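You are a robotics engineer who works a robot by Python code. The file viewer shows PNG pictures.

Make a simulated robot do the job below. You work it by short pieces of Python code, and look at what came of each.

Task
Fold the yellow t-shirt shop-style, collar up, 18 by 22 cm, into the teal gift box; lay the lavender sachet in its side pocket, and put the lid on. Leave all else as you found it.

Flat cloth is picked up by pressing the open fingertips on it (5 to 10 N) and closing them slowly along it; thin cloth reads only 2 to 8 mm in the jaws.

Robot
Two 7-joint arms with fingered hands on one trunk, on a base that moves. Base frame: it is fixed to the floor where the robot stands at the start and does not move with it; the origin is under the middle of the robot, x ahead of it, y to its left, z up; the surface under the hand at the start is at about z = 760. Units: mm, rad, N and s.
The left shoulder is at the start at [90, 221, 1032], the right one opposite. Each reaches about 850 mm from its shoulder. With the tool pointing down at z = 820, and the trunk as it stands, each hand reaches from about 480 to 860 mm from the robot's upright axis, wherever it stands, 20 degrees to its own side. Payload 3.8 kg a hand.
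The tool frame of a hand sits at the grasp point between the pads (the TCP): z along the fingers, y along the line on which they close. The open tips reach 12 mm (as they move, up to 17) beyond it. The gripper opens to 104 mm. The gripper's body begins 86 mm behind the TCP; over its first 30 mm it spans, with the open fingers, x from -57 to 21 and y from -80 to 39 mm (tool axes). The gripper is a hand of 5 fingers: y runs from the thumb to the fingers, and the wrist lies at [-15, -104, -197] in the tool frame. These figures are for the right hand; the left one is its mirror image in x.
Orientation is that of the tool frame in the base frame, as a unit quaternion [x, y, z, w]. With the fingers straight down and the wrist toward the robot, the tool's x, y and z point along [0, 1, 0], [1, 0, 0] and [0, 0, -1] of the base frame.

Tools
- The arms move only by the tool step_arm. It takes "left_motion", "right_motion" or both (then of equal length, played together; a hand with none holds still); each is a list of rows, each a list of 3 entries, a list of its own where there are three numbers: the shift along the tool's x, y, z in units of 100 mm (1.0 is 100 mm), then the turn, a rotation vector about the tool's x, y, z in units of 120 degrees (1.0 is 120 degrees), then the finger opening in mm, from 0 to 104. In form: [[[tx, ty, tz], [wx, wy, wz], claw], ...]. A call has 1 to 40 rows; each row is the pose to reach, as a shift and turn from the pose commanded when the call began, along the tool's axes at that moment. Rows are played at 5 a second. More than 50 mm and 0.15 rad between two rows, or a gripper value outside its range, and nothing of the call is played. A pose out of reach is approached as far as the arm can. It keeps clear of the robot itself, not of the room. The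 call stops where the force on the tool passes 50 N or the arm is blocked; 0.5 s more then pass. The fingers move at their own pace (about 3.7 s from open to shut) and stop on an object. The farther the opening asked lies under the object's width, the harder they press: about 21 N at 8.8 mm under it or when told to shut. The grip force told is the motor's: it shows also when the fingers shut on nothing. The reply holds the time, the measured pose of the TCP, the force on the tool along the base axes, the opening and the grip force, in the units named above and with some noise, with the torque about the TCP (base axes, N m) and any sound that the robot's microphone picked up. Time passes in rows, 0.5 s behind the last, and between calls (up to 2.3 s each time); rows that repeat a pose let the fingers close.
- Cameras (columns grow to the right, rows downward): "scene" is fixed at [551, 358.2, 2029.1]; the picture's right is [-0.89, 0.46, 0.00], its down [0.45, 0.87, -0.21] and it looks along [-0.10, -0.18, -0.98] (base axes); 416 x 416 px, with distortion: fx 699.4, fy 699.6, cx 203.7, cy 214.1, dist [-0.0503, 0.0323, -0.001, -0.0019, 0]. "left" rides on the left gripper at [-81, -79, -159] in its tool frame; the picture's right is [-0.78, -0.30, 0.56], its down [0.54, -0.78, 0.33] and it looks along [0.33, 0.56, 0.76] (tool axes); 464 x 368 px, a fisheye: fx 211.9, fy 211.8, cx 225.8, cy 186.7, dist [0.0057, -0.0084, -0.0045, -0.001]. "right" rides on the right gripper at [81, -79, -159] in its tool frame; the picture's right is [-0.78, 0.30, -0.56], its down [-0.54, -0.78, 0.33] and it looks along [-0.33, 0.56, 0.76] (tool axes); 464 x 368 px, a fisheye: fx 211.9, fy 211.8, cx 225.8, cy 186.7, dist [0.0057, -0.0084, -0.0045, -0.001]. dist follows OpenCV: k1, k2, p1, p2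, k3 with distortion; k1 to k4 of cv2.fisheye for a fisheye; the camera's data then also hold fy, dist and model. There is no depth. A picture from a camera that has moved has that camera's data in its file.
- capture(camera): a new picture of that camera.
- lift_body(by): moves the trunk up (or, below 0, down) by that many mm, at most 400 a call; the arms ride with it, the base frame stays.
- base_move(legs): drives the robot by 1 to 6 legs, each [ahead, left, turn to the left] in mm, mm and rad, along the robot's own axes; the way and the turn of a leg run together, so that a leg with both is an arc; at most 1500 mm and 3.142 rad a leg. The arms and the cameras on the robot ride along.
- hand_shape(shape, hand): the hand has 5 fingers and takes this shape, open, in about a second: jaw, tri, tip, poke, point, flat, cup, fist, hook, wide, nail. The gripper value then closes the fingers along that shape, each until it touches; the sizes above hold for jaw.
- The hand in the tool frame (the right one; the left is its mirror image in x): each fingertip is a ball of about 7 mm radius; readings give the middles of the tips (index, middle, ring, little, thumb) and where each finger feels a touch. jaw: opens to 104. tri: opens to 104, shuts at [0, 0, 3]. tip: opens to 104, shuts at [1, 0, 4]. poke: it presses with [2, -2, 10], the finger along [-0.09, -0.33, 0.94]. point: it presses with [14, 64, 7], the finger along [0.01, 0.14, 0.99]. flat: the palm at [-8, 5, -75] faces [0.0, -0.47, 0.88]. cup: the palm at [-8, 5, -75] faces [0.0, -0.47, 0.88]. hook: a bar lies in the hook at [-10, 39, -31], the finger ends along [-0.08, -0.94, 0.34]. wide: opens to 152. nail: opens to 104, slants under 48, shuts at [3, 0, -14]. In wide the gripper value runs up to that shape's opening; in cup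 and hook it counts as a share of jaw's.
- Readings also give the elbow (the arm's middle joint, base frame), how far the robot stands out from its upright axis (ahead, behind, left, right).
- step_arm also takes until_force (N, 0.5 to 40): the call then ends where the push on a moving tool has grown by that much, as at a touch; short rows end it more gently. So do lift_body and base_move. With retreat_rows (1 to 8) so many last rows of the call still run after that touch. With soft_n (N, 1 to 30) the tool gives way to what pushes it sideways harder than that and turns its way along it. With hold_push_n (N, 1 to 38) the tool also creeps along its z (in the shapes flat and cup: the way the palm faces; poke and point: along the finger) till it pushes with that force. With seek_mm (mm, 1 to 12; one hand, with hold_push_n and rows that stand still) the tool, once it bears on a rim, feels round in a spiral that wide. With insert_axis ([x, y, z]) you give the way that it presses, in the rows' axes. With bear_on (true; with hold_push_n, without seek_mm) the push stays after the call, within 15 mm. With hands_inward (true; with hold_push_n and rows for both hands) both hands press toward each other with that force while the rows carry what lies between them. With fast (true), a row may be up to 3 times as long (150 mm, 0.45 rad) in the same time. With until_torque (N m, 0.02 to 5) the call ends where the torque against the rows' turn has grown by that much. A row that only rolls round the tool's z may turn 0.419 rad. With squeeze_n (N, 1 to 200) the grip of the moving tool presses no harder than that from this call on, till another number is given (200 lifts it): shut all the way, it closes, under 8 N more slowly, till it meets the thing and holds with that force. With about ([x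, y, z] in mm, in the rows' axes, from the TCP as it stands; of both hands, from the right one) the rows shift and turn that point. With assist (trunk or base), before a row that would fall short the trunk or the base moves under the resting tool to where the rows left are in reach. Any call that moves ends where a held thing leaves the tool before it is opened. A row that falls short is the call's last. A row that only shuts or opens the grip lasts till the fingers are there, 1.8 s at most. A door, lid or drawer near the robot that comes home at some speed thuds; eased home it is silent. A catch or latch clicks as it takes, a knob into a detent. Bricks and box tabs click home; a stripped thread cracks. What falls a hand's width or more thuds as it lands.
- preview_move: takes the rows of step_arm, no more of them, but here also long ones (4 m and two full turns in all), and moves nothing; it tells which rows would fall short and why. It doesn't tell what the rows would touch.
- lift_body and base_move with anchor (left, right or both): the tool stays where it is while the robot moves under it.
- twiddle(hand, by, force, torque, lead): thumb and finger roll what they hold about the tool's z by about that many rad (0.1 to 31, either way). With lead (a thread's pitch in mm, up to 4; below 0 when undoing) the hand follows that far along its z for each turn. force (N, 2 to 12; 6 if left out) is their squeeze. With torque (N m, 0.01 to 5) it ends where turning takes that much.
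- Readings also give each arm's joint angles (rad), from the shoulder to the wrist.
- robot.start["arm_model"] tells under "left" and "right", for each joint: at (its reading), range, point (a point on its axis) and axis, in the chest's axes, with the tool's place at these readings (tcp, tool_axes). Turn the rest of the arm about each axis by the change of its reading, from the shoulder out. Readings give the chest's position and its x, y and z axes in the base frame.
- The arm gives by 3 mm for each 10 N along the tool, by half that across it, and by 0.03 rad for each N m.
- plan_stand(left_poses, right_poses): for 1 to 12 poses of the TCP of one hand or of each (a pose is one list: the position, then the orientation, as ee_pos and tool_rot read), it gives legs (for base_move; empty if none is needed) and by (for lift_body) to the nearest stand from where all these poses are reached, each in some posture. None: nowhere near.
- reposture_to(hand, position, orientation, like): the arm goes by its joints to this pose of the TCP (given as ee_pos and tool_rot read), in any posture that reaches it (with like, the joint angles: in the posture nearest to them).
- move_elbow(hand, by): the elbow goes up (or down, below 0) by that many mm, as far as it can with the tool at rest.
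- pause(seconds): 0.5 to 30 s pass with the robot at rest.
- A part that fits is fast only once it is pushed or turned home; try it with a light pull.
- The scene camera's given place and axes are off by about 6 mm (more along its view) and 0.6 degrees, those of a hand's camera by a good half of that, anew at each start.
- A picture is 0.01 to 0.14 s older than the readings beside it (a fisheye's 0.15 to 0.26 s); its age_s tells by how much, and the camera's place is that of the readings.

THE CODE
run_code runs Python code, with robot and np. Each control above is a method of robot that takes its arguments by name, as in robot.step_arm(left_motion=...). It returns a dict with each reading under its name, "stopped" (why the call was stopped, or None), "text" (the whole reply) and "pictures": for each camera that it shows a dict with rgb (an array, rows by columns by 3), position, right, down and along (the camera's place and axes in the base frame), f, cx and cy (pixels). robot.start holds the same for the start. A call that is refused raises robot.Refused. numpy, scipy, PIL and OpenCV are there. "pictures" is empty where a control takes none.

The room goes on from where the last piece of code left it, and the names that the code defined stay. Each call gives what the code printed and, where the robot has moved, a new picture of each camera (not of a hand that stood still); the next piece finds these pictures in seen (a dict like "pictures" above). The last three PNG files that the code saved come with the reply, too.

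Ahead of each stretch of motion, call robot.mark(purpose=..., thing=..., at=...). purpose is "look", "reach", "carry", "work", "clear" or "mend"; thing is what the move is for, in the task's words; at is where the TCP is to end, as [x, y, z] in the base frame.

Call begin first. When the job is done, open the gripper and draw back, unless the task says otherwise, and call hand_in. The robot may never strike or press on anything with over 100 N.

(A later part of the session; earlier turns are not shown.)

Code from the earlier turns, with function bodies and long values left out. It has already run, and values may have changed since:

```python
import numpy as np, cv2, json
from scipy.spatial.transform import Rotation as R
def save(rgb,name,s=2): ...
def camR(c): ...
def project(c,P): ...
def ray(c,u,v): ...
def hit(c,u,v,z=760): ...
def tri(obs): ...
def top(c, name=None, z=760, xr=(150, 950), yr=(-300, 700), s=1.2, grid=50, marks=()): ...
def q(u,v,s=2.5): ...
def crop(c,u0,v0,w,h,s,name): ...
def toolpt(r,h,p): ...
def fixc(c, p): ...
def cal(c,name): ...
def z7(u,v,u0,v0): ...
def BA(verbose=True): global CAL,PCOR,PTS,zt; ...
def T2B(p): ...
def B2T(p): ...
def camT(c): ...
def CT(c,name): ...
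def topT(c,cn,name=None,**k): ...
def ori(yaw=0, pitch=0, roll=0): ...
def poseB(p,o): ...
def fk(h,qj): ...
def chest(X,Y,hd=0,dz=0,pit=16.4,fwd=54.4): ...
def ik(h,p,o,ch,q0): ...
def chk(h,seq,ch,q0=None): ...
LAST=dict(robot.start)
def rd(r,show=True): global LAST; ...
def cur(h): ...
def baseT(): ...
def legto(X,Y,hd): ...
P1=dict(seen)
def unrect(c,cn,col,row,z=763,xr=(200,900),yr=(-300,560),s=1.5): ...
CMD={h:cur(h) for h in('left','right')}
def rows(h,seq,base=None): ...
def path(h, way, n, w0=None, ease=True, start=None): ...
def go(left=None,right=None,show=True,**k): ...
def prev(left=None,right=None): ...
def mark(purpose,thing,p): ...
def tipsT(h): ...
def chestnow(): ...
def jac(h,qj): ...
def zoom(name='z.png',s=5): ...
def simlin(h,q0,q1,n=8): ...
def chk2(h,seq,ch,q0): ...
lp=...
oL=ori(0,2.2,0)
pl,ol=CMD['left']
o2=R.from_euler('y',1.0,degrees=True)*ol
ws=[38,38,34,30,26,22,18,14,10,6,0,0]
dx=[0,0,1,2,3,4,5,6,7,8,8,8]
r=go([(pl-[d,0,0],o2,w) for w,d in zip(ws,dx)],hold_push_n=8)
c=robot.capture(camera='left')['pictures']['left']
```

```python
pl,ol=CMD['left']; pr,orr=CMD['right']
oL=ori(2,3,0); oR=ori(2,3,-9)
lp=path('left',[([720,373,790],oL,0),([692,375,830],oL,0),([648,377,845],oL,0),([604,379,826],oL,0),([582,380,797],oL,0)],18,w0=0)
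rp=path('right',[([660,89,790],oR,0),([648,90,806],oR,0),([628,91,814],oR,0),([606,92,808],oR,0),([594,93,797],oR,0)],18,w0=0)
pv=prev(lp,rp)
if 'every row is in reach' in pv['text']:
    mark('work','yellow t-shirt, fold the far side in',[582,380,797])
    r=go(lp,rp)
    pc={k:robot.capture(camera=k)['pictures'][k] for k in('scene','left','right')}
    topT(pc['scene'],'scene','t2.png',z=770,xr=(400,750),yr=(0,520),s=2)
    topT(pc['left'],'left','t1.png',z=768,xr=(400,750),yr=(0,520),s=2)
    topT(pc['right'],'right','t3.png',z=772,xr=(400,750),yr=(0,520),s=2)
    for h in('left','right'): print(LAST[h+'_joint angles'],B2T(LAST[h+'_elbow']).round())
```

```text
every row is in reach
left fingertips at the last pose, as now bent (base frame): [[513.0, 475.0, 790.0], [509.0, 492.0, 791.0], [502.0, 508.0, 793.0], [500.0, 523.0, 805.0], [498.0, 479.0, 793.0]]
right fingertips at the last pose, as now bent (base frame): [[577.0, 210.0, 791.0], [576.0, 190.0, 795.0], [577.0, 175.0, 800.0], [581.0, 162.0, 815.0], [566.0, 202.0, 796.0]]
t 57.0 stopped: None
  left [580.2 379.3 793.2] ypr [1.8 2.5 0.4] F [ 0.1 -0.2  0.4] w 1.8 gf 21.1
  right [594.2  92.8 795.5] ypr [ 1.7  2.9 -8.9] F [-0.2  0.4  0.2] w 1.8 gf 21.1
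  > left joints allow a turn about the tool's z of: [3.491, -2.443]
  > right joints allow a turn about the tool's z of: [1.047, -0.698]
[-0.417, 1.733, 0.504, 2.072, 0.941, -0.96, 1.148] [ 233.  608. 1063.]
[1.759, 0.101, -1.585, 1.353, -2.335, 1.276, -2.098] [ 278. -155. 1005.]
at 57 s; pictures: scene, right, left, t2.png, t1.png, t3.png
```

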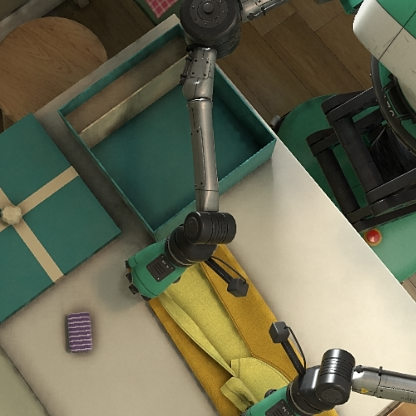

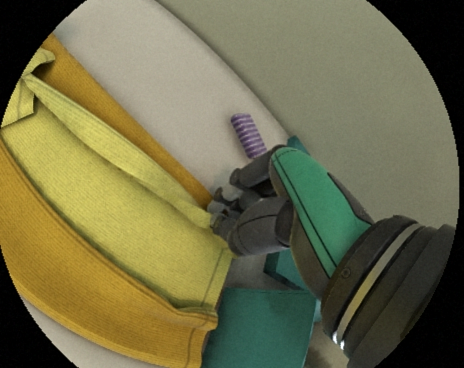

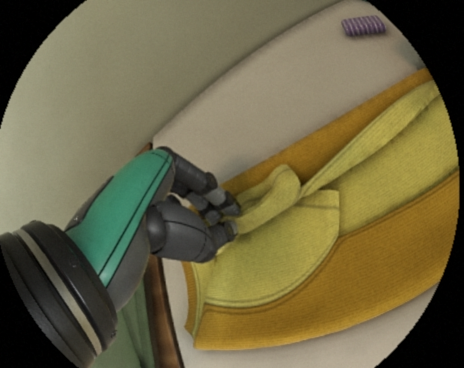

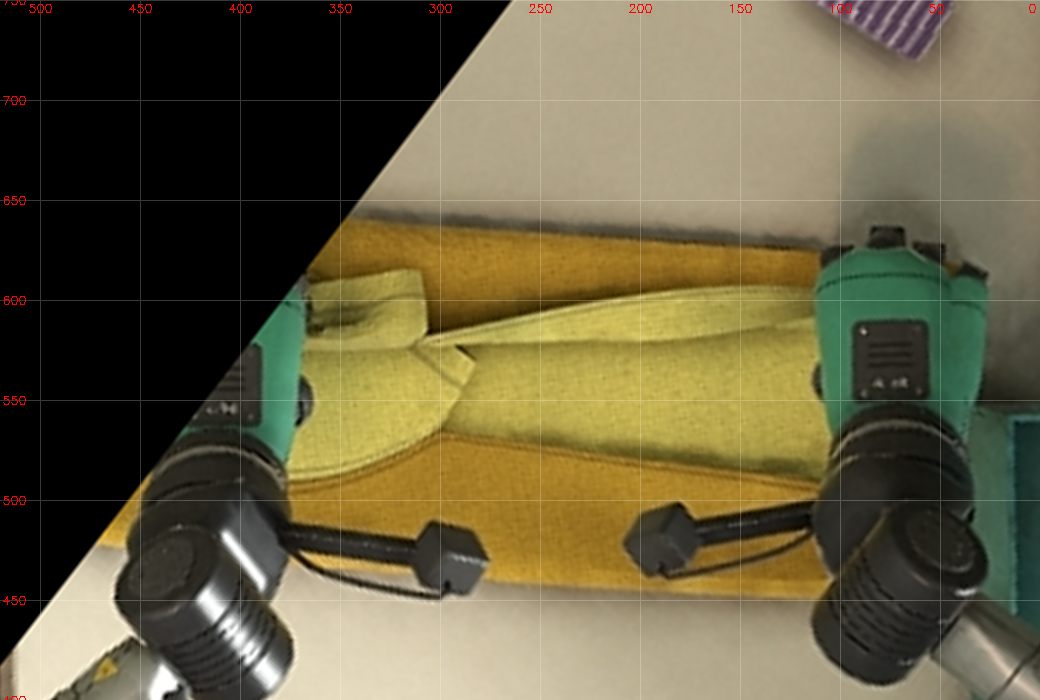

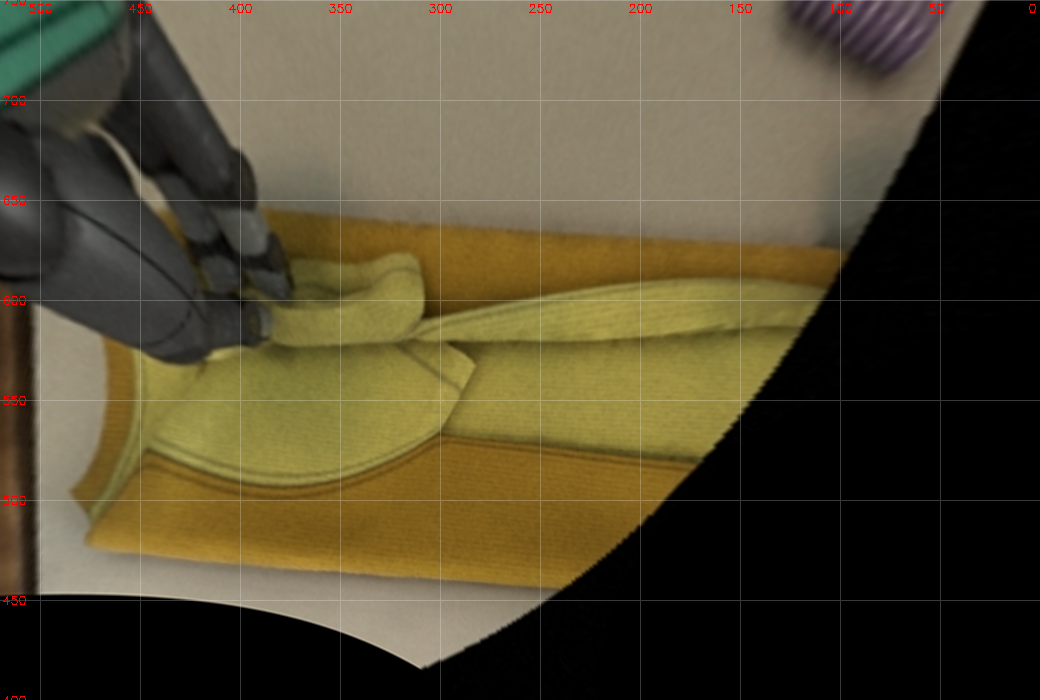

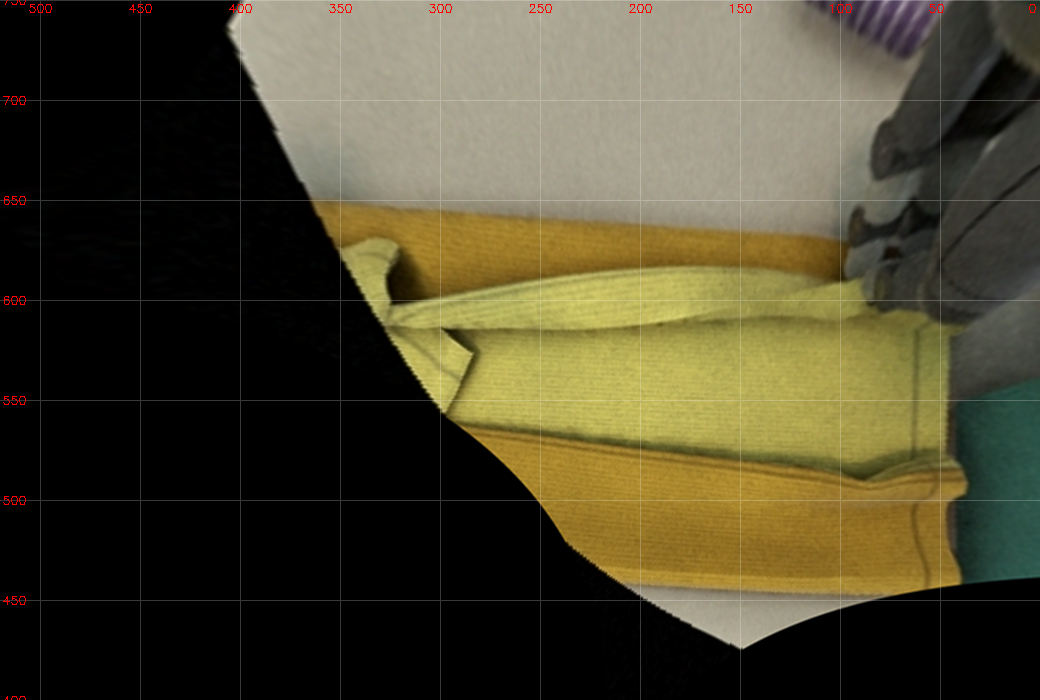

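```python
pl,ol=CMD['left']; pr,orr=CMD['right']
oL=ori(2,1,0); oR=ori(2,1,-9)
lp=[([582,379,790],oL,0),([584,379,787],oL,0)]; rp=[([597,93,793],oR,0),([601,93,791],oR,0)]
for i in range(1,6):
    lp.append(([584-3.0*i,379,786],oL,6*i)); rp.append(([601-2.8*i,93,790],oR,5.6*i))
lp+=path('left',[([520,380,786],oL,30),([492,381,792],oL,30),([478,384,850],oL,30)],14,w0=30,start=lp[-1][:2])
rp+=path('right',[([556,94,790],oR,28),([534,96,797],oR,28),([515,112,880],ori(2,0,-4),28)],14,w0=28,start=rp[-1][:2])
pv=prev(lp,rp)
if 'every row is in reach' in pv['text']:
    mark('clear','yellow t-shirt, far side',[478,384,850])
    r=go(lp,rp)
    pc={k:robot.capture(camera=k)['pictures'][k] for k in('scene','left','right')}
    topT(pc['scene'],'scene','t2.png',z=770,xr=(400,750),yr=(0,520),s=2)
    topT(pc['left'],'left','t1.png',z=768,xr=(400,750),yr=(0,520),s=2)
    topT(pc['right'],'right','t3.png',z=772,xr=(400,750),yr=(0,520),s=2)
    for h in('left','right'): print(LAST[h+'_joint angles'],B2T(LAST[h+'_elbow']).round())
```

```text
every row is in reach
left fingertips at the last pose, as now bent (base frame): [[411.0, 460.0, 845.0], [407.0, 478.0, 846.0], [397.0, 492.0, 850.0], [395.0, 507.0, 862.0], [397.0, 464.0, 849.0]]
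right fingertips at the last pose, as now bent (base frame): [[495.0, 214.0, 875.0], [495.0, 195.0, 877.0], [494.0, 178.0, 881.0], [501.0, 164.0, 894.0], [486.0, 206.0, 879.0]]
t 62.2 stopped: None
  left [478.4 383.9 850.3] ypr [ 2.2  0.7 -0. ] F [-0.1  0.2 -0.2] w 30.8 gf 0.0
  right [515.6 111.5 879.4] ypr [ 2.  -0.5 -3.9] F [0.  0.  0.1] w 27.3 gf 0.0
  > left joints allow a turn about the tool's z of: [3.84, -1.92]
  > right joints allow a turn about the tool's z of: [1.571, -0.698]
[-0.347, 1.264, 0.77, 2.442, 0.967, -1.429, 0.916] [152. 627. 964.]
[1.854, 0.211, -1.438, 1.669, -2.169, 1.499, -2.011] [ 270. -187. 1035.]
at 62 s; pictures: scene, right, left, t2.png, t1.png, t3.png
```

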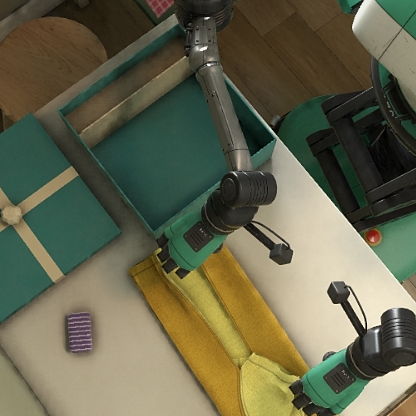

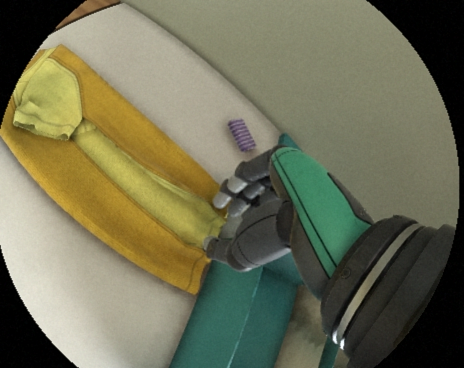

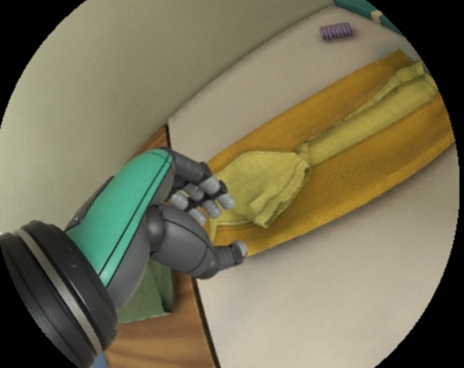

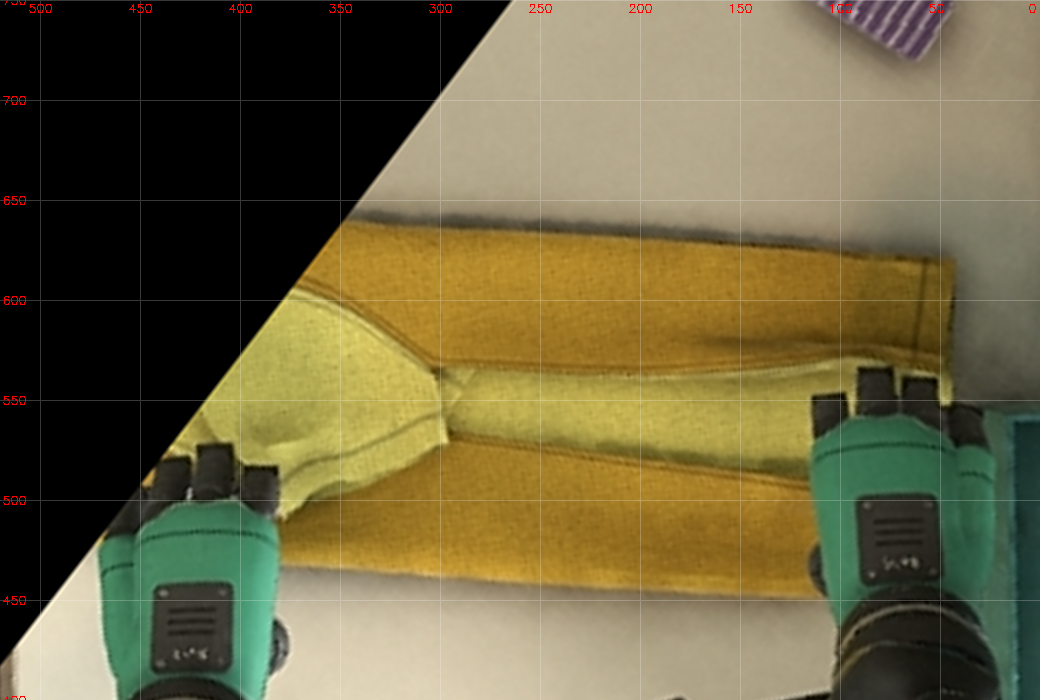

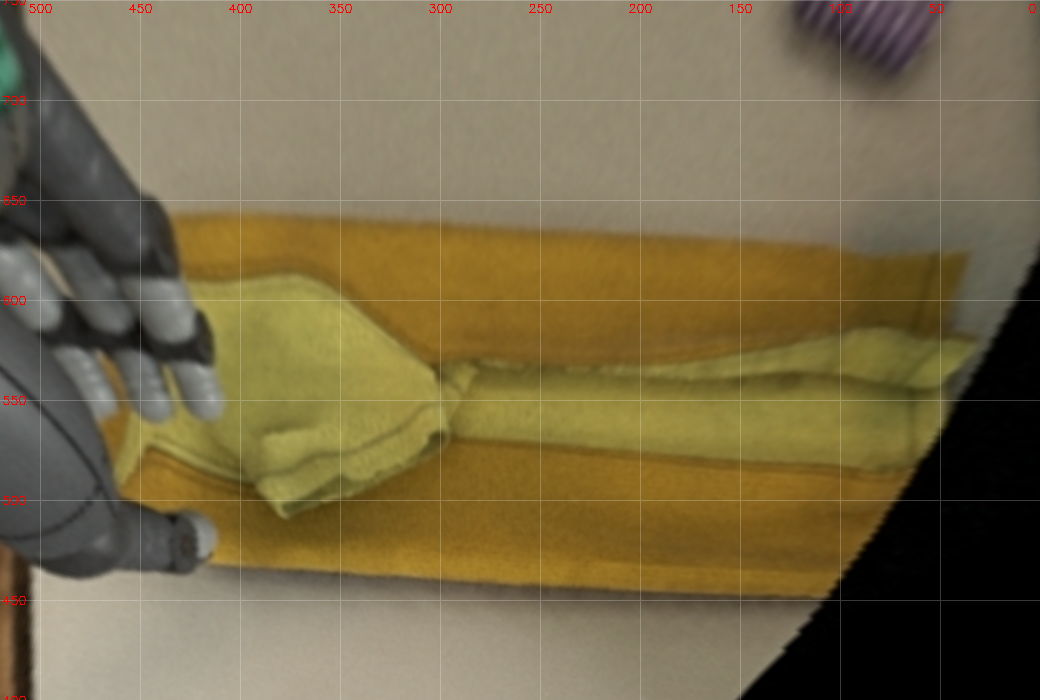

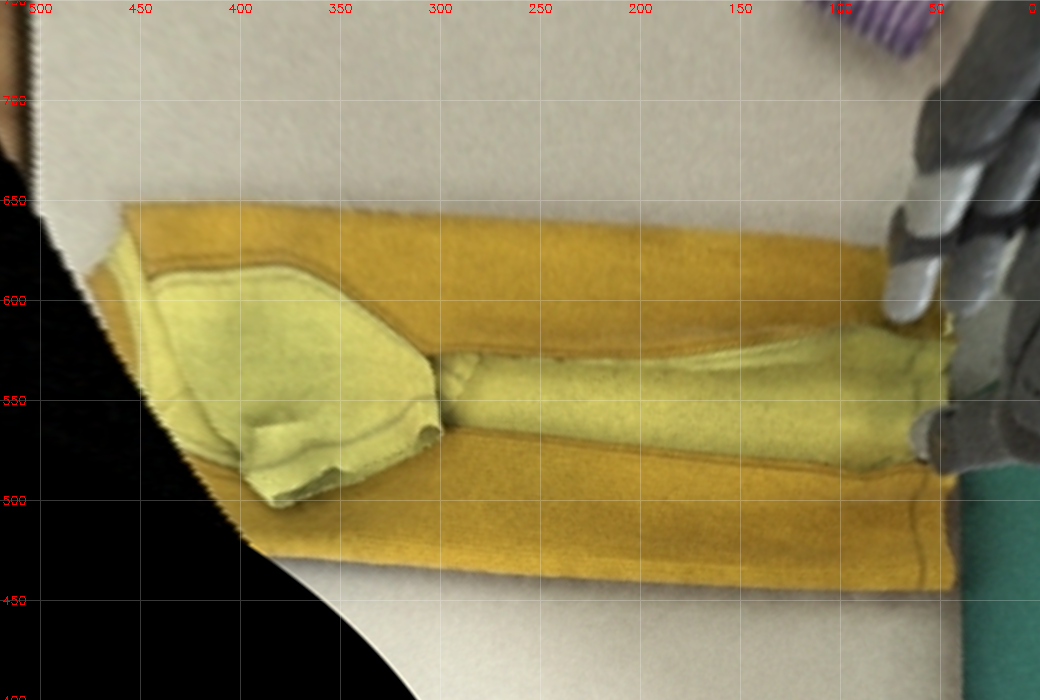

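```python
P3=pc
topT(P1['left'],'left','t1.png',z=0,xr=(-300,700),yr=(-300,900),s=.8,grid=100)
topT(P1['right'],'right','t2.png',z=200,xr=(-300,700),yr=(-500,700),s=.8,grid=100)
qLn=[1.2,0.7,-0.9,1.7,0.7,-1.4,0.6]
def seqs(A,B,yaw,pit=0):
    A=np.array(A,float);B=np.array(B,float);M=(A+B)/2
    return [([*A,774],ori(yaw)),([A[0],A[1]+40,880],ori(yaw)),([M[0],M[1]+50,960],ori(yaw)),([*B,800],ori(yaw))]
N,N2,Fp,F2=(497,452),(475,125),(626,440),(604,118)
opts={'o1 L-F R-N':(seqs(Fp,F2,-90),seqs(N,N2,90)),'o2 L-N R-F':(seqs(N,N2,-90),seqs(Fp,F2,90)),
      'o2b':(seqs(N,N2,-70),seqs(Fp,F2,75)),'o5':(seqs(N,N2,60),seqs(Fp,F2,115))}
for on,(sl,sr) in opts.items():
    for X,Y,hd in [(-36,151,-14),(-30,200,0),(-20,200,15),(-10,150,25),(-10,100,40),(-60,230,25)]:
        c=chest(X,Y,hd); a=chk2('left',sl,c,qLn); b=chk2('right',sr,c,LAST['right_joint angles'])
        print(on,(X,Y,hd),'L',a[0],[float(x) for x in a[1]],'R',b[0],[float(x) for x in b[1]])
```

```text
o1 L-F R-N (-36, 151, -14) L [0, 0, 0, 0] [0.44, 0.31, 0.43, 0.86] R [94, 110, 90, 0] [0.01, 0.01, 0.01, 0.01]
o1 L-F R-N (-30, 200, 0) L [0, 0, 0, 0] [0.45, 0.35, 0.45, 0.47] R [58, 68, 69, 78] [0.01, 0.01, 0.01, 0.01]
o1 L-F R-N (-20, 200, 15) L [12, 17, 6, 18] [0.16, 0.16, 0.16, 0.01] R [34, 41, 48, 81] [0.01, 0.01, 0.01, 0.01]
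o1 L-F R-N (-10, 150, 25) L [39, 46, 28, 34] [0.16, 0.16, 0.09, 0.01] R [20, 28, 28, 68] [0.01, 0.01, 0.01, 0.01]
o1 L-F R-N (-10, 100, 40) L [90, 98, 73, 82] [0.05, 0.1, 0.01, 0.01] R [8, 14, 13, 0] [0.01, 0.01, 0.01, 0.04]
o1 L-F R-N (-60, 230, 25) L [64, 66, 60, 92] [0.12, 0.16, 0.01, 0.01] R [37, 44, 60, 0] [0.01, 0.01, 0.01, 0.05]
o2 L-N R-F (-36, 151, -14) L [0, 0, 0, 0] [0.63, 0.48, 0.49, 0.58] R [147, 161, 138, 31] [0.01, 0.01, 0.01, 0.01]
o2 L-N R-F (-30, 200, 0) L [0, 0, 0, 0] [0.57, 0.45, 0.54, 0.83] R [105, 116, 117, 110] [0.01, 0.01, 0.01, 0.01]
o2 L-N R-F (-20, 200, 15) L [0, 0, 0, 0] [0.52, 0.46, 0.55, 0.43] R [79, 89, 98, 109] [0.01, 0.01, 0.01, 0.01]
o2 L-N R-F (-10, 150, 25) L [0, 0, 0, 0] [0.46, 0.38, 0.49, 0.32] R [66, 75, 81, 99] [0.01, 0.01, 0.01, 0.01]
o2 L-N R-F (-10, 100, 40) L [11, 21, 0, 0] [0.14, 0.16, 0.23, 0.01] R [53, 62, 68, 0] [0.01, 0.01, 0.01, 0.08]
o2 L-N R-F (-60, 230, 25) L [0, 0, 0, 15] [0.49, 0.4, 0.38, 0.01] R [81, 91, 109, 136] [0.01, 0.01, 0.01, 0.01]
o2b (-36, 151, -14) L [0, 0, 0, 0] [0.69, 0.68, 0.53, 0.44] R [122, 138, 101, 91] [0.01, 0.01, 0.01, 0.01]
o2b (-30, 200, 0) L [0, 0, 0, 0] [0.73, 0.58, 0.61, 0.74] R [72, 80, 76, 81] [0.01, 0.01, 0.01, 0.01]
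o2b (-20, 200, 15) L [0, 0, 0, 0] [0.65, 0.58, 0.66, 0.5] R [43, 50, 53, 73] [0.01, 0.01, 0.01, 0.01]
o2b (-10, 150, 25) L [0, 0, 0, 0] [0.59, 0.53, 0.63, 0.41] R [29, 35, 36, 60] [0.01, 0.01, 0.01, 0.01]
o2b (-10, 100, 40) L [0, 0, 0, 0] [0.4, 0.35, 0.43, 0.15] R [15, 21, 22, 47] [0.01, 0.01, 0.01, 0.01]
o2b (-60, 230, 25) L [0, 0, 0, 0] [0.63, 0.57, 0.51, 0.03] R [46, 51, 65, 97] [0.01, 0.01, 0.01, 0.01]
o5 (-36, 151, -14) L [0, 0, 0, 35] [0.29, 0.3, 0.26, 0.01] R [166, 181, 105, 57] [0.01, 0.01, 0.01, 0.01]
o5 (-30, 200, 0) L [0, 0, 0, 0] [0.29, 0.26, 0.24, 0.22] R [78, 91, 41, 59] [0.01, 0.01, 0.01, 0.01]
o5 (-20, 200, 15) L [0, 0, 0, 14] [0.35, 0.38, 0.32, 0.01] R [46, 49, 42, 77] [0.01, 0.01, 0.01, 0.01]
o5 (-10, 150, 25) L [0, 0, 0, 21] [0.39, 0.44, 0.36, 0.01] R [42, 46, 54, 95] [0.01, 0.01, 0.01, 0.01]
o5 (-10, 100, 40) L [0, 0, 0, 50] [0.45, 0.51, 0.28, 0.01] R [107, 125, 140, 166] [0.01, 0.01, 0.01, 0.01]
o5 (-60, 230, 25) L [0, 0, 0, 83] [0.39, 0.44, 0.17, 0.01] R [45, 49, 53, 70] [0.01, 0.01, 0.01, 0.01]
at 62 s; pictures: t1.png, t2.png
```

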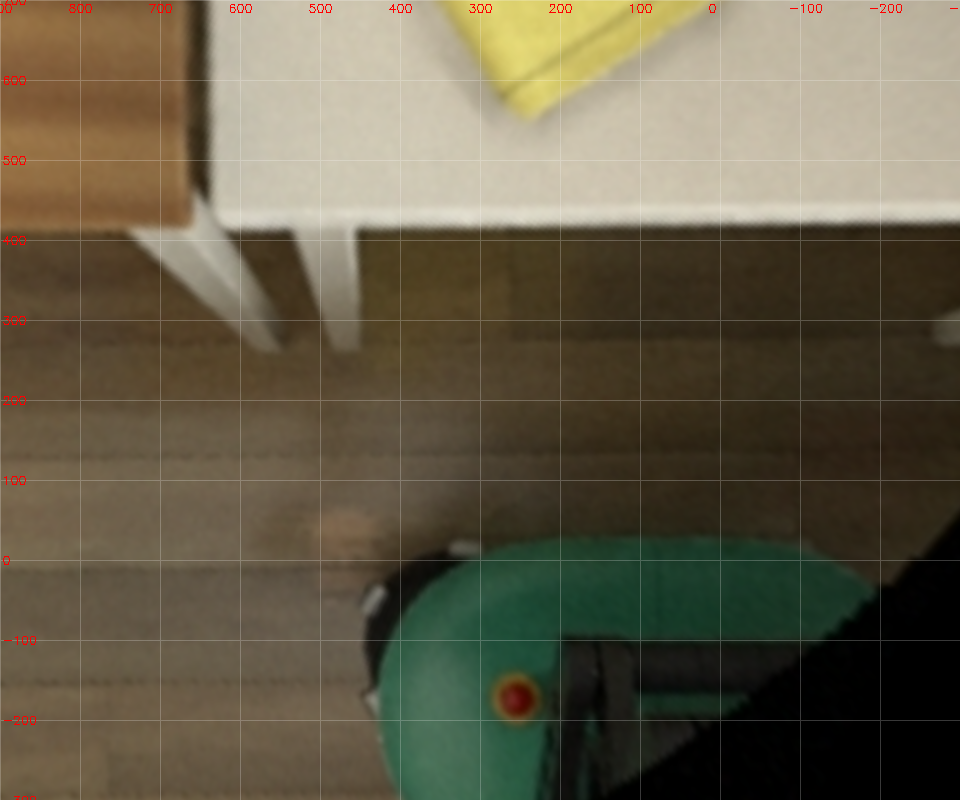

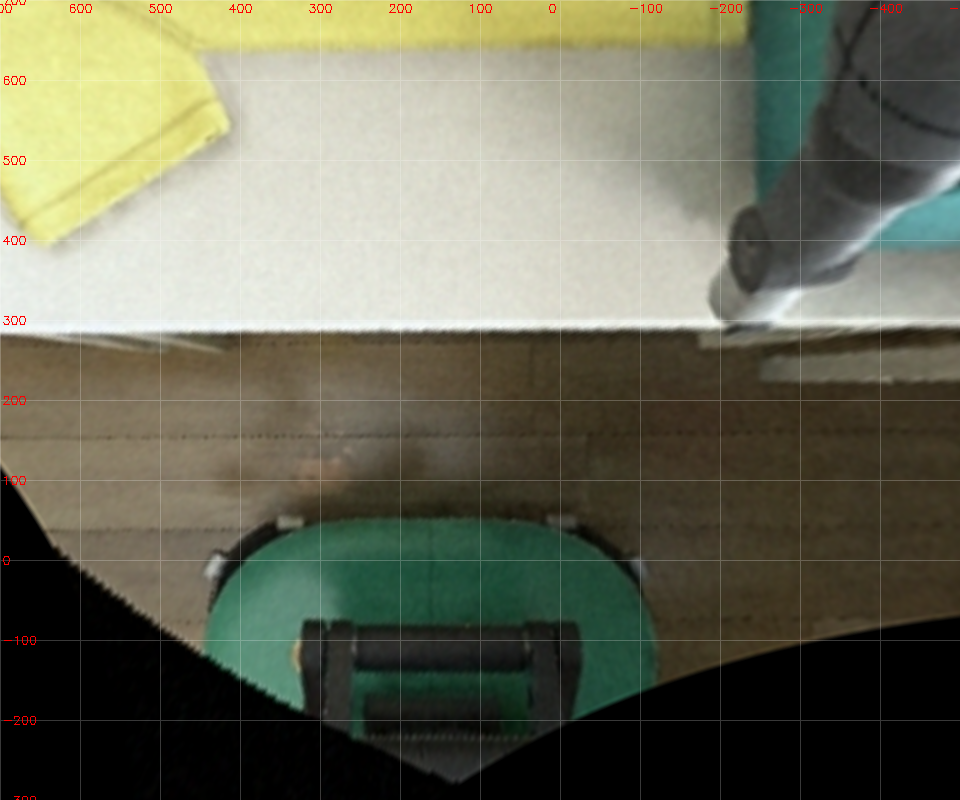

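```python
qRf=[1.8,0.3,-1.4,1.6,0.95,-1.5,1.1]
for X,Y,hd in [(-30,200,0),(-20,200,20)]:
    c=chest(X,Y,hd)
    for yaw in(0,30,45,60,75,90,-30,-60,-90):
        for sd in(LAST['right_joint angles'],qRf):
            x,e,mg,pts=ik('right',[500,440,775],ori(yaw),c,np.array(sd)); print((X,Y,hd),yaw,round(e),round(mg,2),x.round(2),end=' | ')
        print()
```

```text
(-30, 200, 0) 0 0 0.07 [ 1.79 -0.33 -1.69  1.12 -2.24  1.41 -1.59] | (-30, 200, 0) 0 0 0.07 [ 1.7  -0.33 -1.59  1.12  0.78 -1.46  1.5 ] | 
(-30, 200, 0) 30 0 0.25 [ 1.81 -0.16 -1.7   1.28 -2.15  1.09 -2.04] | (-30, 200, 0) 30 0 0.25 [ 1.67 -0.15 -1.55  1.28  0.84 -1.18  1.01] | 
(-30, 200, 0) 45 0 0.3 [ 1.82 -0.1  -1.71  1.28 -2.01  0.93 -2.36] | (-30, 200, 0) 45 0 0.3 [ 1.66 -0.1  -1.52  1.28  0.96 -1.05  0.69] | 
(-30, 200, 0) 60 0 0.24 [ 1.84 -0.09 -1.73  1.23 -1.76  0.8  -2.76] | (-30, 200, 0) 60 0 0.32 [ 1.64 -0.08 -1.49  1.23  1.15 -0.97  0.31] | 
(-30, 200, 0) 75 21 0.01 [ 1.92 -0.07 -1.84  1.27 -1.57  0.67 -2.99] | (-30, 200, 0) 75 0 0.3 [ 1.62 -0.1  -1.44  1.13  1.37 -0.96 -0.13] | 
(-30, 200, 0) 90 58 0.01 [ 2.05 -0.07 -1.99  1.4  -1.57  0.48 -2.99] | (-30, 200, 0) 90 0 0.24 [ 1.62 -0.16 -1.4   0.96  1.59 -1.03 -0.56] | 
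(-30, 200, 0) -30 26 0.01 [ 1.68 -0.39 -1.57  1.03 -2.36  1.68 -1.24] | (-30, 200, 0) -30 26 0.01 [ 1.68 -0.39 -1.57  1.03  0.78 -1.68  1.91] | 
(-30, 200, 0) -60 60 0.01 [ 1.71 -0.39 -1.57  0.99 -2.18  1.8  -0.8 ] | (-30, 200, 0) -60 60 0.01 [ 1.71 -0.39 -1.57  0.99  0.96 -1.8   2.35] | 
(-30, 200, 0) -90 86 0.01 [ 1.75 -0.39 -1.57  0.9  -1.9   1.84 -0.34] | (-30, 200, 0) -90 86 0.01 [ 1.75 -0.39 -1.57  0.9   1.24 -1.84  2.8 ] | 
(-20, 200, 20) 0 0 0.56 [ 1.98  0.16 -1.87  1.59 -2.09  1.45 -1.26] | (-20, 200, 20) 0 0 0.49 [ 1.89  0.18 -1.77  1.59  0.96 -1.52  1.83] | 
(-20, 200, 20) 30 0 0.65 [ 1.9   0.36 -1.78  1.73 -2.21  1.18 -1.75] | (-20, 200, 20) 30 0 0.69 [ 1.69  0.38 -1.56  1.73  0.79 -1.32  1.26] | 
(-20, 200, 20) 45 0 0.7 [ 1.86  0.43 -1.74  1.74 -2.16  1.03 -2.06] | (-20, 200, 20) 45 0 0.77 [ 1.62  0.44 -1.48  1.74  0.85 -1.18  0.94] | 
(-20, 200, 20) 60 0 0.59 [ 1.89  0.47 -1.78  1.71 -1.99  0.85 -2.41] | (-20, 200, 20) 60 0 0.81 [ 1.59  0.48 -1.43  1.71  0.99 -1.06  0.59] | 
(-20, 200, 20) 75 0 0.14 [ 1.92  0.48 -1.81  1.64 -1.7   0.72 -2.86] | (-20, 200, 20) 75 0 0.88 [ 1.54  0.48 -1.36  1.64  1.19 -1.01  0.18] | 
(-20, 200, 20) 90 29 0.01 [ 2.09  0.43 -2.04  1.68 -1.57  0.53 -2.99] | (-20, 200, 20) 90 0 0.85 [ 1.49  0.44 -1.26  1.53  1.37 -1.07 -0.24] | 
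(-20, 200, 20) -30 0 0.35 [ 2.02 -0.05 -1.95  1.32 -1.83  1.64 -0.9 ] | (-20, 200, 20) -30 0 0.35 [ 2.   -0.04 -1.92  1.32  1.28 -1.66  2.24] | 
(-20, 200, 20) -60 0 0.16 [ 1.97 -0.24 -1.99  0.94 -1.59  1.81 -0.64] | (-20, 200, 20) -60 0 0.17 [ 1.97 -0.23 -1.98  0.94  1.54 -1.82  2.51] | 
(-20, 200, 20) -90 5 0.01 [ 1.83 -0.39 -1.87  0.48 -1.56  2.   -0.41] | (-20, 200, 20) -90 5 0.01 [ 1.83 -0.39 -1.87  0.48  1.58 -2.    2.74] |
at 62 s; pictures: none, as the robot has not moved
```

```python
def selfmotion(h,qj,ch,steps=101):
    P,Rm,pts,_=fk(h,qj)
    for sgn in (1,-1):
        x=np.array(qj,float); nprev=None; print('dir',sgn)
        for i in range(steps):
            n=np.linalg.svd(jac(h,x))[2][-1]
            if nprev is None: n=n*sgn
            elif n@nprev<0: n=-n
            nprev=n
            if i%10==0: print(x.round(2),(ch[1]@fk(h,x)[2][3]+ch[0]).round())
            x=x+0.03*n
            P1_,R1_,_,_=fk(h,x); e=np.r_[P-P1_,200*R.from_matrix(Rm@R1_.T).as_rotvec()]; x=x+np.linalg.pinv(jac(h,x))@e
selfmotion('left',LAST['left_joint angles'],chestnow(),91)
def handsph(h,p,o,w=0):
    a=w/2
    S_=[(0,-8-a,3,8),(0,-25-a*.8,-15,11),(-4,-44-a*.4,-45,16),(-8,-52,-75,20),(-12,-55,-105,25),
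        (6,7+a,4,8),(-11,7+a,4,8),(-27,8+a,0,8),(-42,10+a,-12,8),
        (8,26+a*.7,-25,10),(-10,28+a*.7,-25,10),(-28,26+a*.7,-28,10),(-45,22+a*.7,-35,9),
        (10,32+a*.3,-55,11),(-10,34+a*.3,-55,11),(-28,30+a*.3,-58,11),(-46,24+a*.3,-62,10),
        (6,18,-90,17),(-17,20,-92,18),(-41,12,-92,17),(2,-15,-118,22),(-36,-15,-118,22),(0,-50,-135,25),(-32,-50,-135,25),
        (-15,-80,-165,40),(-15,-104,-197,42),(-15,-130,-246,48),(50,-95,-185,14),(90,-90,-175,28),(55,-125,-200,14)]
    A=np.array(S_,float)
    if h=='left': A[:,0]*=-1
    return np.asarray(p)+o.apply(A[:,:3]),A[:,3]
def armsph(pts):
    C=[];Rr_=[]
    for s in np.linspace(0,1,6): C.append(pts[3]+(pts[5]-pts[3])*s); Rr_.append(55 if s==0 else (45 if s==1 else 32))
    return np.array(C),np.array(Rr_)
def gap(A,B): return float((np.linalg.norm(A[0][:,None]-B[0][None],axis=2)-A[1][:,None]-B[1][None]).min())
def cat(*a): return np.vstack([x[0] for x in a]),np.concatenate([x[1] for x in a])
for yr_ in(-30,-45,-60,-75):
    print(yr_,[(yl,round(gap(handsph('right',[*N,775],ori(yr_),30),handsph('left',[*Fp,775],ori(yl),30)))) for yl in(-60,-75,-90,-105,-120,-135)])
```

```text
dir 1
[-0.35  1.26  0.77  2.44  0.97 -1.43  0.92] [152. 627. 964.]
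[-0.56  1.32  0.96  2.44  1.   -1.37  0.96] [150. 632. 986.]
[-0.78  1.34  1.15  2.44  1.02 -1.32  0.99] [ 149.  634. 1003.]
[-0.99  1.36  1.36  2.44  1.04 -1.29  1.01] [ 148.  635. 1017.]
[-1.21  1.37  1.56  2.44  1.05 -1.25  1.03] [ 147.  636. 1030.]
[-1.43  1.36  1.76  2.44  1.06 -1.21  1.05] [ 147.  636. 1042.]
[-1.65  1.35  1.96  2.44  1.08 -1.18  1.08] [ 146.  635. 1056.]
[-1.86  1.32  2.16  2.44  1.09 -1.13  1.1 ] [ 145.  633. 1073.]
[-2.08  1.27  2.35  2.44  1.11 -1.07  1.14] [ 145.  630. 1094.]
[-2.29  1.19  2.52  2.44  1.14 -0.98  1.19] [ 145.  622. 1123.]
dir -1
[-0.35  1.26  0.77  2.44  0.97 -1.43  0.92] [152. 627. 964.]
[-0.14  1.18  0.6   2.44  0.92 -1.51  0.86] [156. 617. 935.]
[ 0.04  1.05  0.48  2.44  0.85 -1.62  0.77] [161. 599. 895.]
[ 0.17  0.88  0.41  2.44  0.75 -1.74  0.65] [169. 569. 853.]
[ 0.28  0.7   0.38  2.44  0.63 -1.85  0.51] [178. 530. 816.]
[ 0.36  0.53  0.37  2.44  0.49 -1.94  0.36] [188. 485. 788.]
[ 0.44  0.36  0.38  2.44  0.34 -2.01  0.19] [198. 437. 769.]
[ 0.51  0.19  0.4   2.44  0.18 -2.05  0.02] [207. 388. 761.]
[ 0.58  0.03  0.43  2.44  0.01 -2.07 -0.16] [216. 340. 761.]
[ 0.65 -0.12  0.48  2.44 -0.15 -2.06 -0.34] [224. 292. 769.]
-30 [(-60, 11), (-75, 26), (-90, 29), (-105, 45), (-120, 50), (-135, 41)]
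-45 [(-60, 6), (-75, 16), (-90, 7), (-105, 16), (-120, 41), (-135, 42)]
-60 [(-60, 2), (-75, -3), (-90, -11), (-105, -15), (-120, 8), (-135, 40)]
-75 [(-60, -28), (-75, -10), (-90, -15), (-105, -44), (-120, -24), (-135, 10)]
at 62 s; pictures: none, as the robot has not moved
```

```python
def seq2(A,B,y0,y1):
    A=np.array(A,float);B=np.array(B,float)
    return [([*A,774],ori(y0)),([*A,925],ori(y0)),([(A[0]+B[0])/2,325,945],ori((y0+y1)/2)),([B[0],B[1],800],ori(y1)),([B[0],B[1]-50,800],ori(y1))]
N2=(480,160);F2=(609,153)
res=[]
for X,Y,hd in [(-20,150,0),(-20,200,0),(-20,200,8),(20,150,0),(20,150,10),(20,190,5),(20,100,10),(20,100,20),(-20,250,0)]:
  for dz in(0,):
    c=chest(X,Y,hd,dz)
    out=''
    for y in(-95,-110):
        a=chk2('left',seq2(Fp,F2,y,y),c,qLn); out+=' L%d %d %.2f'%(y,max(a[0]),min(a[1]))
    for y in(-30,-45,-60):
        b=chk2('right',seq2(N,N2,y,y),c,LAST['right_joint angles']); out+=' R%d %s %.2f'%(y,b[0],min(b[1]))
    print((X,Y,hd,dz),out)
```

```text
(-20, 150, 0, 0)  L-95 0 0.25 L-110 5 0.01 R-30 [65, 66, 0, 0, 0] 0.01 R-45 [83, 84, 1, 0, 0] 0.01 R-60 [98, 100, 17, 0, 0] 0.01
(-20, 200, 0, 0)  L-95 0 0.32 L-110 5 0.11 R-30 [32, 33, 0, 0, 0] 0.01 R-45 [50, 51, 0, 0, 0] 0.01 R-60 [66, 68, 0, 0, 0] 0.01
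(-20, 200, 8, 0)  L-95 9 0.01 L-110 27 0.01 R-30 [0, 1, 0, 0, 0] 0.01 R-45 [17, 18, 0, 0, 0] 0.01 R-60 [33, 35, 0, 0, 0] 0.01
(20, 150, 0, 0)  L-95 0 0.32 L-110 0 0.18 R-30 [62, 62, 0, 0, 0] 0.01 R-45 [79, 80, 0, 0, 0] 0.01 R-60 [94, 95, 11, 0, 0] 0.01
(20, 150, 10, 0)  L-95 0 0.27 L-110 3 0.02 R-30 [21, 22, 0, 0, 0] 0.01 R-45 [38, 39, 0, 0, 0] 0.01 R-60 [52, 54, 0, 0, 0] 0.01
(20, 190, 5, 0)  L-95 0 0.35 L-110 0 0.20 R-30 [15, 16, 0, 0, 0] 0.01 R-45 [32, 33, 0, 0, 0] 0.01 R-60 [47, 48, 0, 0, 0] 0.01
(20, 100, 10, 0)  L-95 0 0.16 L-110 13 0.01 R-30 [54, 55, 0, 0, 0] 0.01 R-45 [71, 72, 0, 0, 0] 0.01 R-60 [86, 88, 5, 0, 0] 0.01
(20, 100, 20, 0)  L-95 24 0.05 L-110 39 0.01 R-30 [13, 14, 0, 0, 0] 0.01 R-45 [30, 32, 0, 0, 0] 0.01 R-60 [44, 47, 0, 0, 0] 0.01
(-20, 250, 0, 0)  L-95 0 0.10 L-110 18 0.03 R-30 [0, 1, 0, 0, 0] 0.01 R-45 [17, 19, 0, 0, 0] 0.01 R-60 [34, 35, 0, 0, 0] 0.01
at 62 s; pictures: none, as the robot has not moved
```

```python
qLn=[1.0,0.9,-0.7,1.9,0.8,-1.3,1.8]
for X,Y,hd in [(-15,195,12),(-15,195,18),(-15,170,22),(10,170,18),(-30,210,18)]:
    c=chest(X,Y,hd)
    a=chk2('left',seq2(N,N2,-88,-88),c,qLn); b=chk2('right',seq2(Fp,F2,88,88),c,qRf)
    print((X,Y,hd),'L',a[0],[float(x) for x in a[1]],'R',b[0],[float(x) for x in b[1]]); print('   ',a[2][0],a[2][4],b[2][0],b[2][4])
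c=chest(-10,185,19)
def devi(h,q0,q1,c,n=20):
    Ps=np.array([c[1]@fk(h,q0+(q1-q0)*s)[0]+c[0] for s in np.linspace(0,1,n+1)])
    d=Ps[-1]-Ps[0]; t=np.clip((Ps-Ps[0])@d/(d@d+1e-9),0,1); dv=np.linalg.norm(Ps-Ps[0]-t[:,None]*d,axis=1)
    return round(dv.max()),round(min(Ps[0,2],Ps[-1,2])-Ps[:,2].min()),Ps
q0=np.array(LAST['right_joint angles'])
print('start',(c[1]@fk('right',q0)[0]+c[0]).round())
for tp,to in [([626,420,880],ori(88)),([626,420,930],ori(75,25)),([626,450,960],ori(70,40)),([640,470,1000],ori(60,50))]:
    q1,e,mg,pts=ik('right',tp,to,c,np.array(qRf)); d=devi('right',q0,q1,c); print(tp,q1.round(2),round(e),d[:2],d[2][::4].round().tolist())
```

```text
(-15, 195, 12) L [0, 0, 0, 0, 0] [0.53, 0.46, 0.6, 0.64, 0.49] R [0, 0, 0, 0, 0] [0.25, 0.2, 0.68, 0.8, 0.75]
    [1.3, 0.7, -0.9, 1.5, 1.7, -1.5, -1.1] [1.6, 0.1, -1.4, 1.4, 1.6, -1.1, -0.5] [1.7, -0.1, -1.2, 0.4, 1.6, -1.1, -0.9] [1.5, 1.0, -1.1, 1.5, 1.9, -1.3, -0.9]
(-15, 195, 18) L [0, 0, 0, 0, 0] [0.51, 0.45, 0.58, 0.47, 0.33] R [0, 0, 0, 0, 0] [0.53, 0.52, 0.66, 0.83, 0.78]
    [1.4, 0.6, -1.0, 1.3, 1.7, -1.5, -1.2] [1.7, -0.1, -1.5, 1.3, 1.7, -1.1, -0.6] [1.6, 0.1, -1.1, 0.8, 1.5, -1.1, -0.7] [1.4, 1.1, -1.1, 1.6, 1.9, -1.2, -0.9]
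(-15, 170, 22) L [0, 0, 0, 0, 0] [0.48, 0.42, 0.55, 0.43, 0.29] R [0, 0, 0, 0, 0] [0.58, 0.57, 0.67, 0.86, 0.83]
    [1.5, 0.5, -1.1, 1.2, 1.7, -1.5, -1.3] [1.7, -0.1, -1.5, 1.2, 1.8, -1.1, -0.7] [1.6, 0.2, -1.1, 0.8, 1.5, -1.1, -0.7] [1.3, 1.2, -1.0, 1.6, 1.9, -1.2, -0.9]
(10, 170, 18) L [0, 0, 0, 0, 0] [0.51, 0.45, 0.58, 0.59, 0.45] R [0, 0, 0, 0, 0] [0.51, 0.5, 0.69, 0.84, 0.82]
    [1.4, 0.7, -1.0, 1.4, 1.8, -1.5, -1.2] [1.6, 0.1, -1.4, 1.4, 1.7, -1.1, -0.5] [1.6, 0.1, -1.2, 0.9, 1.5, -1.1, -0.6] [1.4, 1.2, -1.1, 1.7, 1.9, -1.2, -0.8]
(-30, 210, 18) L [0, 0, 0, 0, 0] [0.51, 0.46, 0.58, 0.39, 0.24] R [0, 0, 0, 0, 0] [0.54, 0.53, 0.64, 0.79, 0.74]
    [1.4, 0.5, -1.0, 1.3, 1.7, -1.5, -1.2] [1.7, -0.2, -1.5, 1.1, 1.8, -1.1, -0.7] [1.6, 0.1, -1.1, 0.8, 1.5, -1.2, -0.8] [1.4, 1.1, -1.1, 1.5, 1.9, -1.3, -1.0]
start [476. 457. 880.]
[626, 420, 880] [ 1.71  0.23 -1.11  0.95  1.54 -1.28 -0.57] 0 (332, 1) [[476.0, 457.0, 880.0], [365.0, 556.0, 956.0], [442.0, 599.0, 1138.0], [664.0, 547.0, 1162.0], [754.0, 465.0, 991.0], [626.0, 420.0, 880.0]]
[626, 420, 930] [ 1.5   0.5  -0.96  1.44  1.42 -0.88 -0.25] 0 (293, 3) [[476.0, 457.0, 880.0], [351.0, 529.0, 943.0], [388.0, 556.0, 1115.0], [574.0, 521.0, 1170.0], [692.0, 464.0, 1049.0], [626.0, 420.0, 930.0]]
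[626, 450, 960] [ 1.54  0.57 -1.11  1.55  1.31 -0.5  -0.03] 0 (253, 7) [[476.0, 457.0, 880.0], [353.0, 512.0, 919.0], [357.0, 544.0, 1063.0], [501.0, 533.0, 1139.0], [631.0, 491.0, 1070.0], [626.0, 450.0, 960.0]]
[640, 470, 1000] [ 1.63  0.56 -1.24  1.59  0.57 -0.38  0.79] 0 (209, 5) [[476.0, 457.0, 880.0], [379.0, 515.0, 906.0], [369.0, 552.0, 1011.0], [463.0, 552.0, 1088.0], [579.0, 518.0, 1075.0], [640.0, 470.0, 1000.0]]
at 62 s; pictures: none, as the robot has not moved
```

```python
def body(h,qj,c,w=30):
    P,Rm,pts,_=fk(h,qj); p=c[1]@P+c[0]; o=R.from_matrix(c[1]@Rm)
    return cat(handsph(h,p,o,w),armsph(pts@c[1].T+c[0]))
def legchk(h,qa,qb,c,other):
    g=[];zs=[];xs=[]
    for s in np.linspace(0,1,21):
        B=body(h,qa+(qb-qa)*s,c); g.append(gap(B,other)); zs.append((B[0][:,2]-B[1]).min()); xs.append((B[0][:,0]+B[1]).max())
    return 'dev %s gap %d minz %d maxx %d'%(devi(h,qa,qb,c)[:2],min(g),min(zs),max(xs))
c=chest(-10,180,19); qL0=np.array(LAST['left_joint angles']); oth=body('left',qL0,c)
q1,e,mg,pts=ik('right',[626,432,860],ori(88),c,np.array(qRf)); print(q1.round(2))
for qm in ([1.75,0.35,-1.3,1.45,-0.5,0.0,-1.3],[1.7,0.45,-1.3,1.6,-0.8,0.05,-1.3],[1.6,0.4,-1.3,1.6,-0.3,-0.1,-1.3],[1.6,0.4,-1.4,1.5,-1.2,0.1,-1.5]):
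    qm=np.array(qm); print(qm,(c[1]@fk('right',qm)[0]+c[0]).round(),legchk('right',q0,qm,c,oth),'|',legchk('right',qm,q1,c,oth))
qL1,e,mg,pts=ik('left',[497,462,850],ori(-88),c,np.array(qLn)); print(qL1.round(2),legchk('left',qL0,qL1,c,body('right',q1,c)))
print(devi('left',qL0,qL1,c)[2][::4].round())
```

```text
[ 1.7   0.17 -1.12  0.88  1.52 -1.24 -0.59]
[ 1.75  0.35 -1.3   1.45 -0.5   0.   -1.3 ] [ 568.  541. 1161.] dev (153, 3) gap 33 minz 862 maxx 657 | dev (172, 0) gap 216 minz 847 maxx 782
[ 1.7   0.45 -1.3   1.6  -0.8   0.05 -1.3 ] [ 526.  523. 1136.] dev (127, 3) gap 33 minz 862 maxx 633 | dev (197, 0) gap 198 minz 847 maxx 785
[ 1.6  0.4 -1.3  1.6 -0.3 -0.1 -1.3] [ 556.  534. 1087.] dev (179, 9) gap 27 minz 852 maxx 627 | dev (142, 1) gap 178 minz 845 maxx 756
[ 1.6  0.4 -1.4  1.5 -1.2  0.1 -1.5] [ 523.  551. 1002.] dev (97, 12) gap 33 minz 847 maxx 612 | dev (213, 5) gap 191 minz 841 maxx 800
[ 1.58  0.6  -1.09  1.33  1.86 -1.57 -1.15] dev (68, 67) gap 48 minz 763 maxx 555
[[296. 659. 851.]
 [305. 657. 809.]
 [345. 616. 785.]
 [400. 554. 787.]
 [452. 496. 811.]
 [497. 462. 850.]]
at 62 s; pictures: none, as the robot has not moved
```

```python
def fkT(h,qj):
    c=chestnow(); P,Rm,pts,_=fk(h,np.array(qj)); return c[1]@P+c[0],R.from_matrix(c[1]@Rm)
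def repost(h,p,o,like):
    pb=poseB(p,o); r=rd(robot.reposture_to(hand=h,position=[float(x) for x in pb[:3]],orientation=[float(x) for x in pb[3:]],like=[float(x) for x in like]))
    for k in('left','right'): CMD[k]=cur(k)
    print(h,LAST[h+'_joint angles']); return r
mark('reach','yellow t-shirt, shoulders',[626,432,860])
r=rd(robot.base_move(legs=[legto(-12,180,19)])); print(baseT())
for k in('left','right'): CMD[k]=cur(k)
P4={k:robot.capture(camera=k)['pictures'][k] for k in('scene','left','right')}
c=chestnow(); q0=np.array(LAST['right_joint angles']); qL0=np.array(LAST['left_joint angles']); oth=body('left',qL0,c)
qm=np.array([1.7,0.38,-1.3,1.5,-0.45,-0.05,-1.3]); q1,e,mg,pts=ik('right',[626,432,860],ori(88),c,np.array(qRf))
print(legchk('right',q0,qm,c,oth),'|',legchk('right',qm,q1,c,oth))
for z in(880,910,940):
    qL1,e,mg,pts=ik('left',[497,470,z],ori(-88),c,np.array(qLn)); print(z,qL1.round(2),legchk('left',qL0,qL1,c,body('right',q1,c)))
topT(P4['scene'],'scene','t2.png',z=770,xr=(400,750),yr=(0,520),s=2)
topT(P4['right'],'right','t3.png',z=770,xr=(400,750),yr=(300,620),s=3,grid=20);
```

```text
t 64.4 stopped: None
  left [282.2 663.3 850.3] ypr [36.6  0.9 -0. ] F [-0.1 -0.5  0.4] w 30.8 gf 0.0
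  right [467.3 459.5 879.6] ypr [36.4 -0.5 -4. ] F [-0.3  0.1  0.1] w 27.3 gf 0.0
(np.float64(-13.416155399548774), np.float64(178.92114680577913), np.float64(19.938650480472877))
dev (161, 4) gap 34 minz 859 maxx 646 | dev (163, 0) gap 212 minz 847 maxx 773
880 [ 1.67  0.56 -1.13  1.25  1.92 -1.61 -1.17] dev (73, 63) gap 50 minz 767 maxx 555
910 [ 1.75  0.55 -1.15  1.23  1.97 -1.63 -1.14] dev (73, 55) gap 51 minz 776 maxx 555
940 [ 1.82  0.54 -1.18  1.2   2.01 -1.66 -1.13] dev (75, 48) gap 52 minz 782 maxx 555
at 64 s; pictures: scene, right, left, t2.png, t3.png
```

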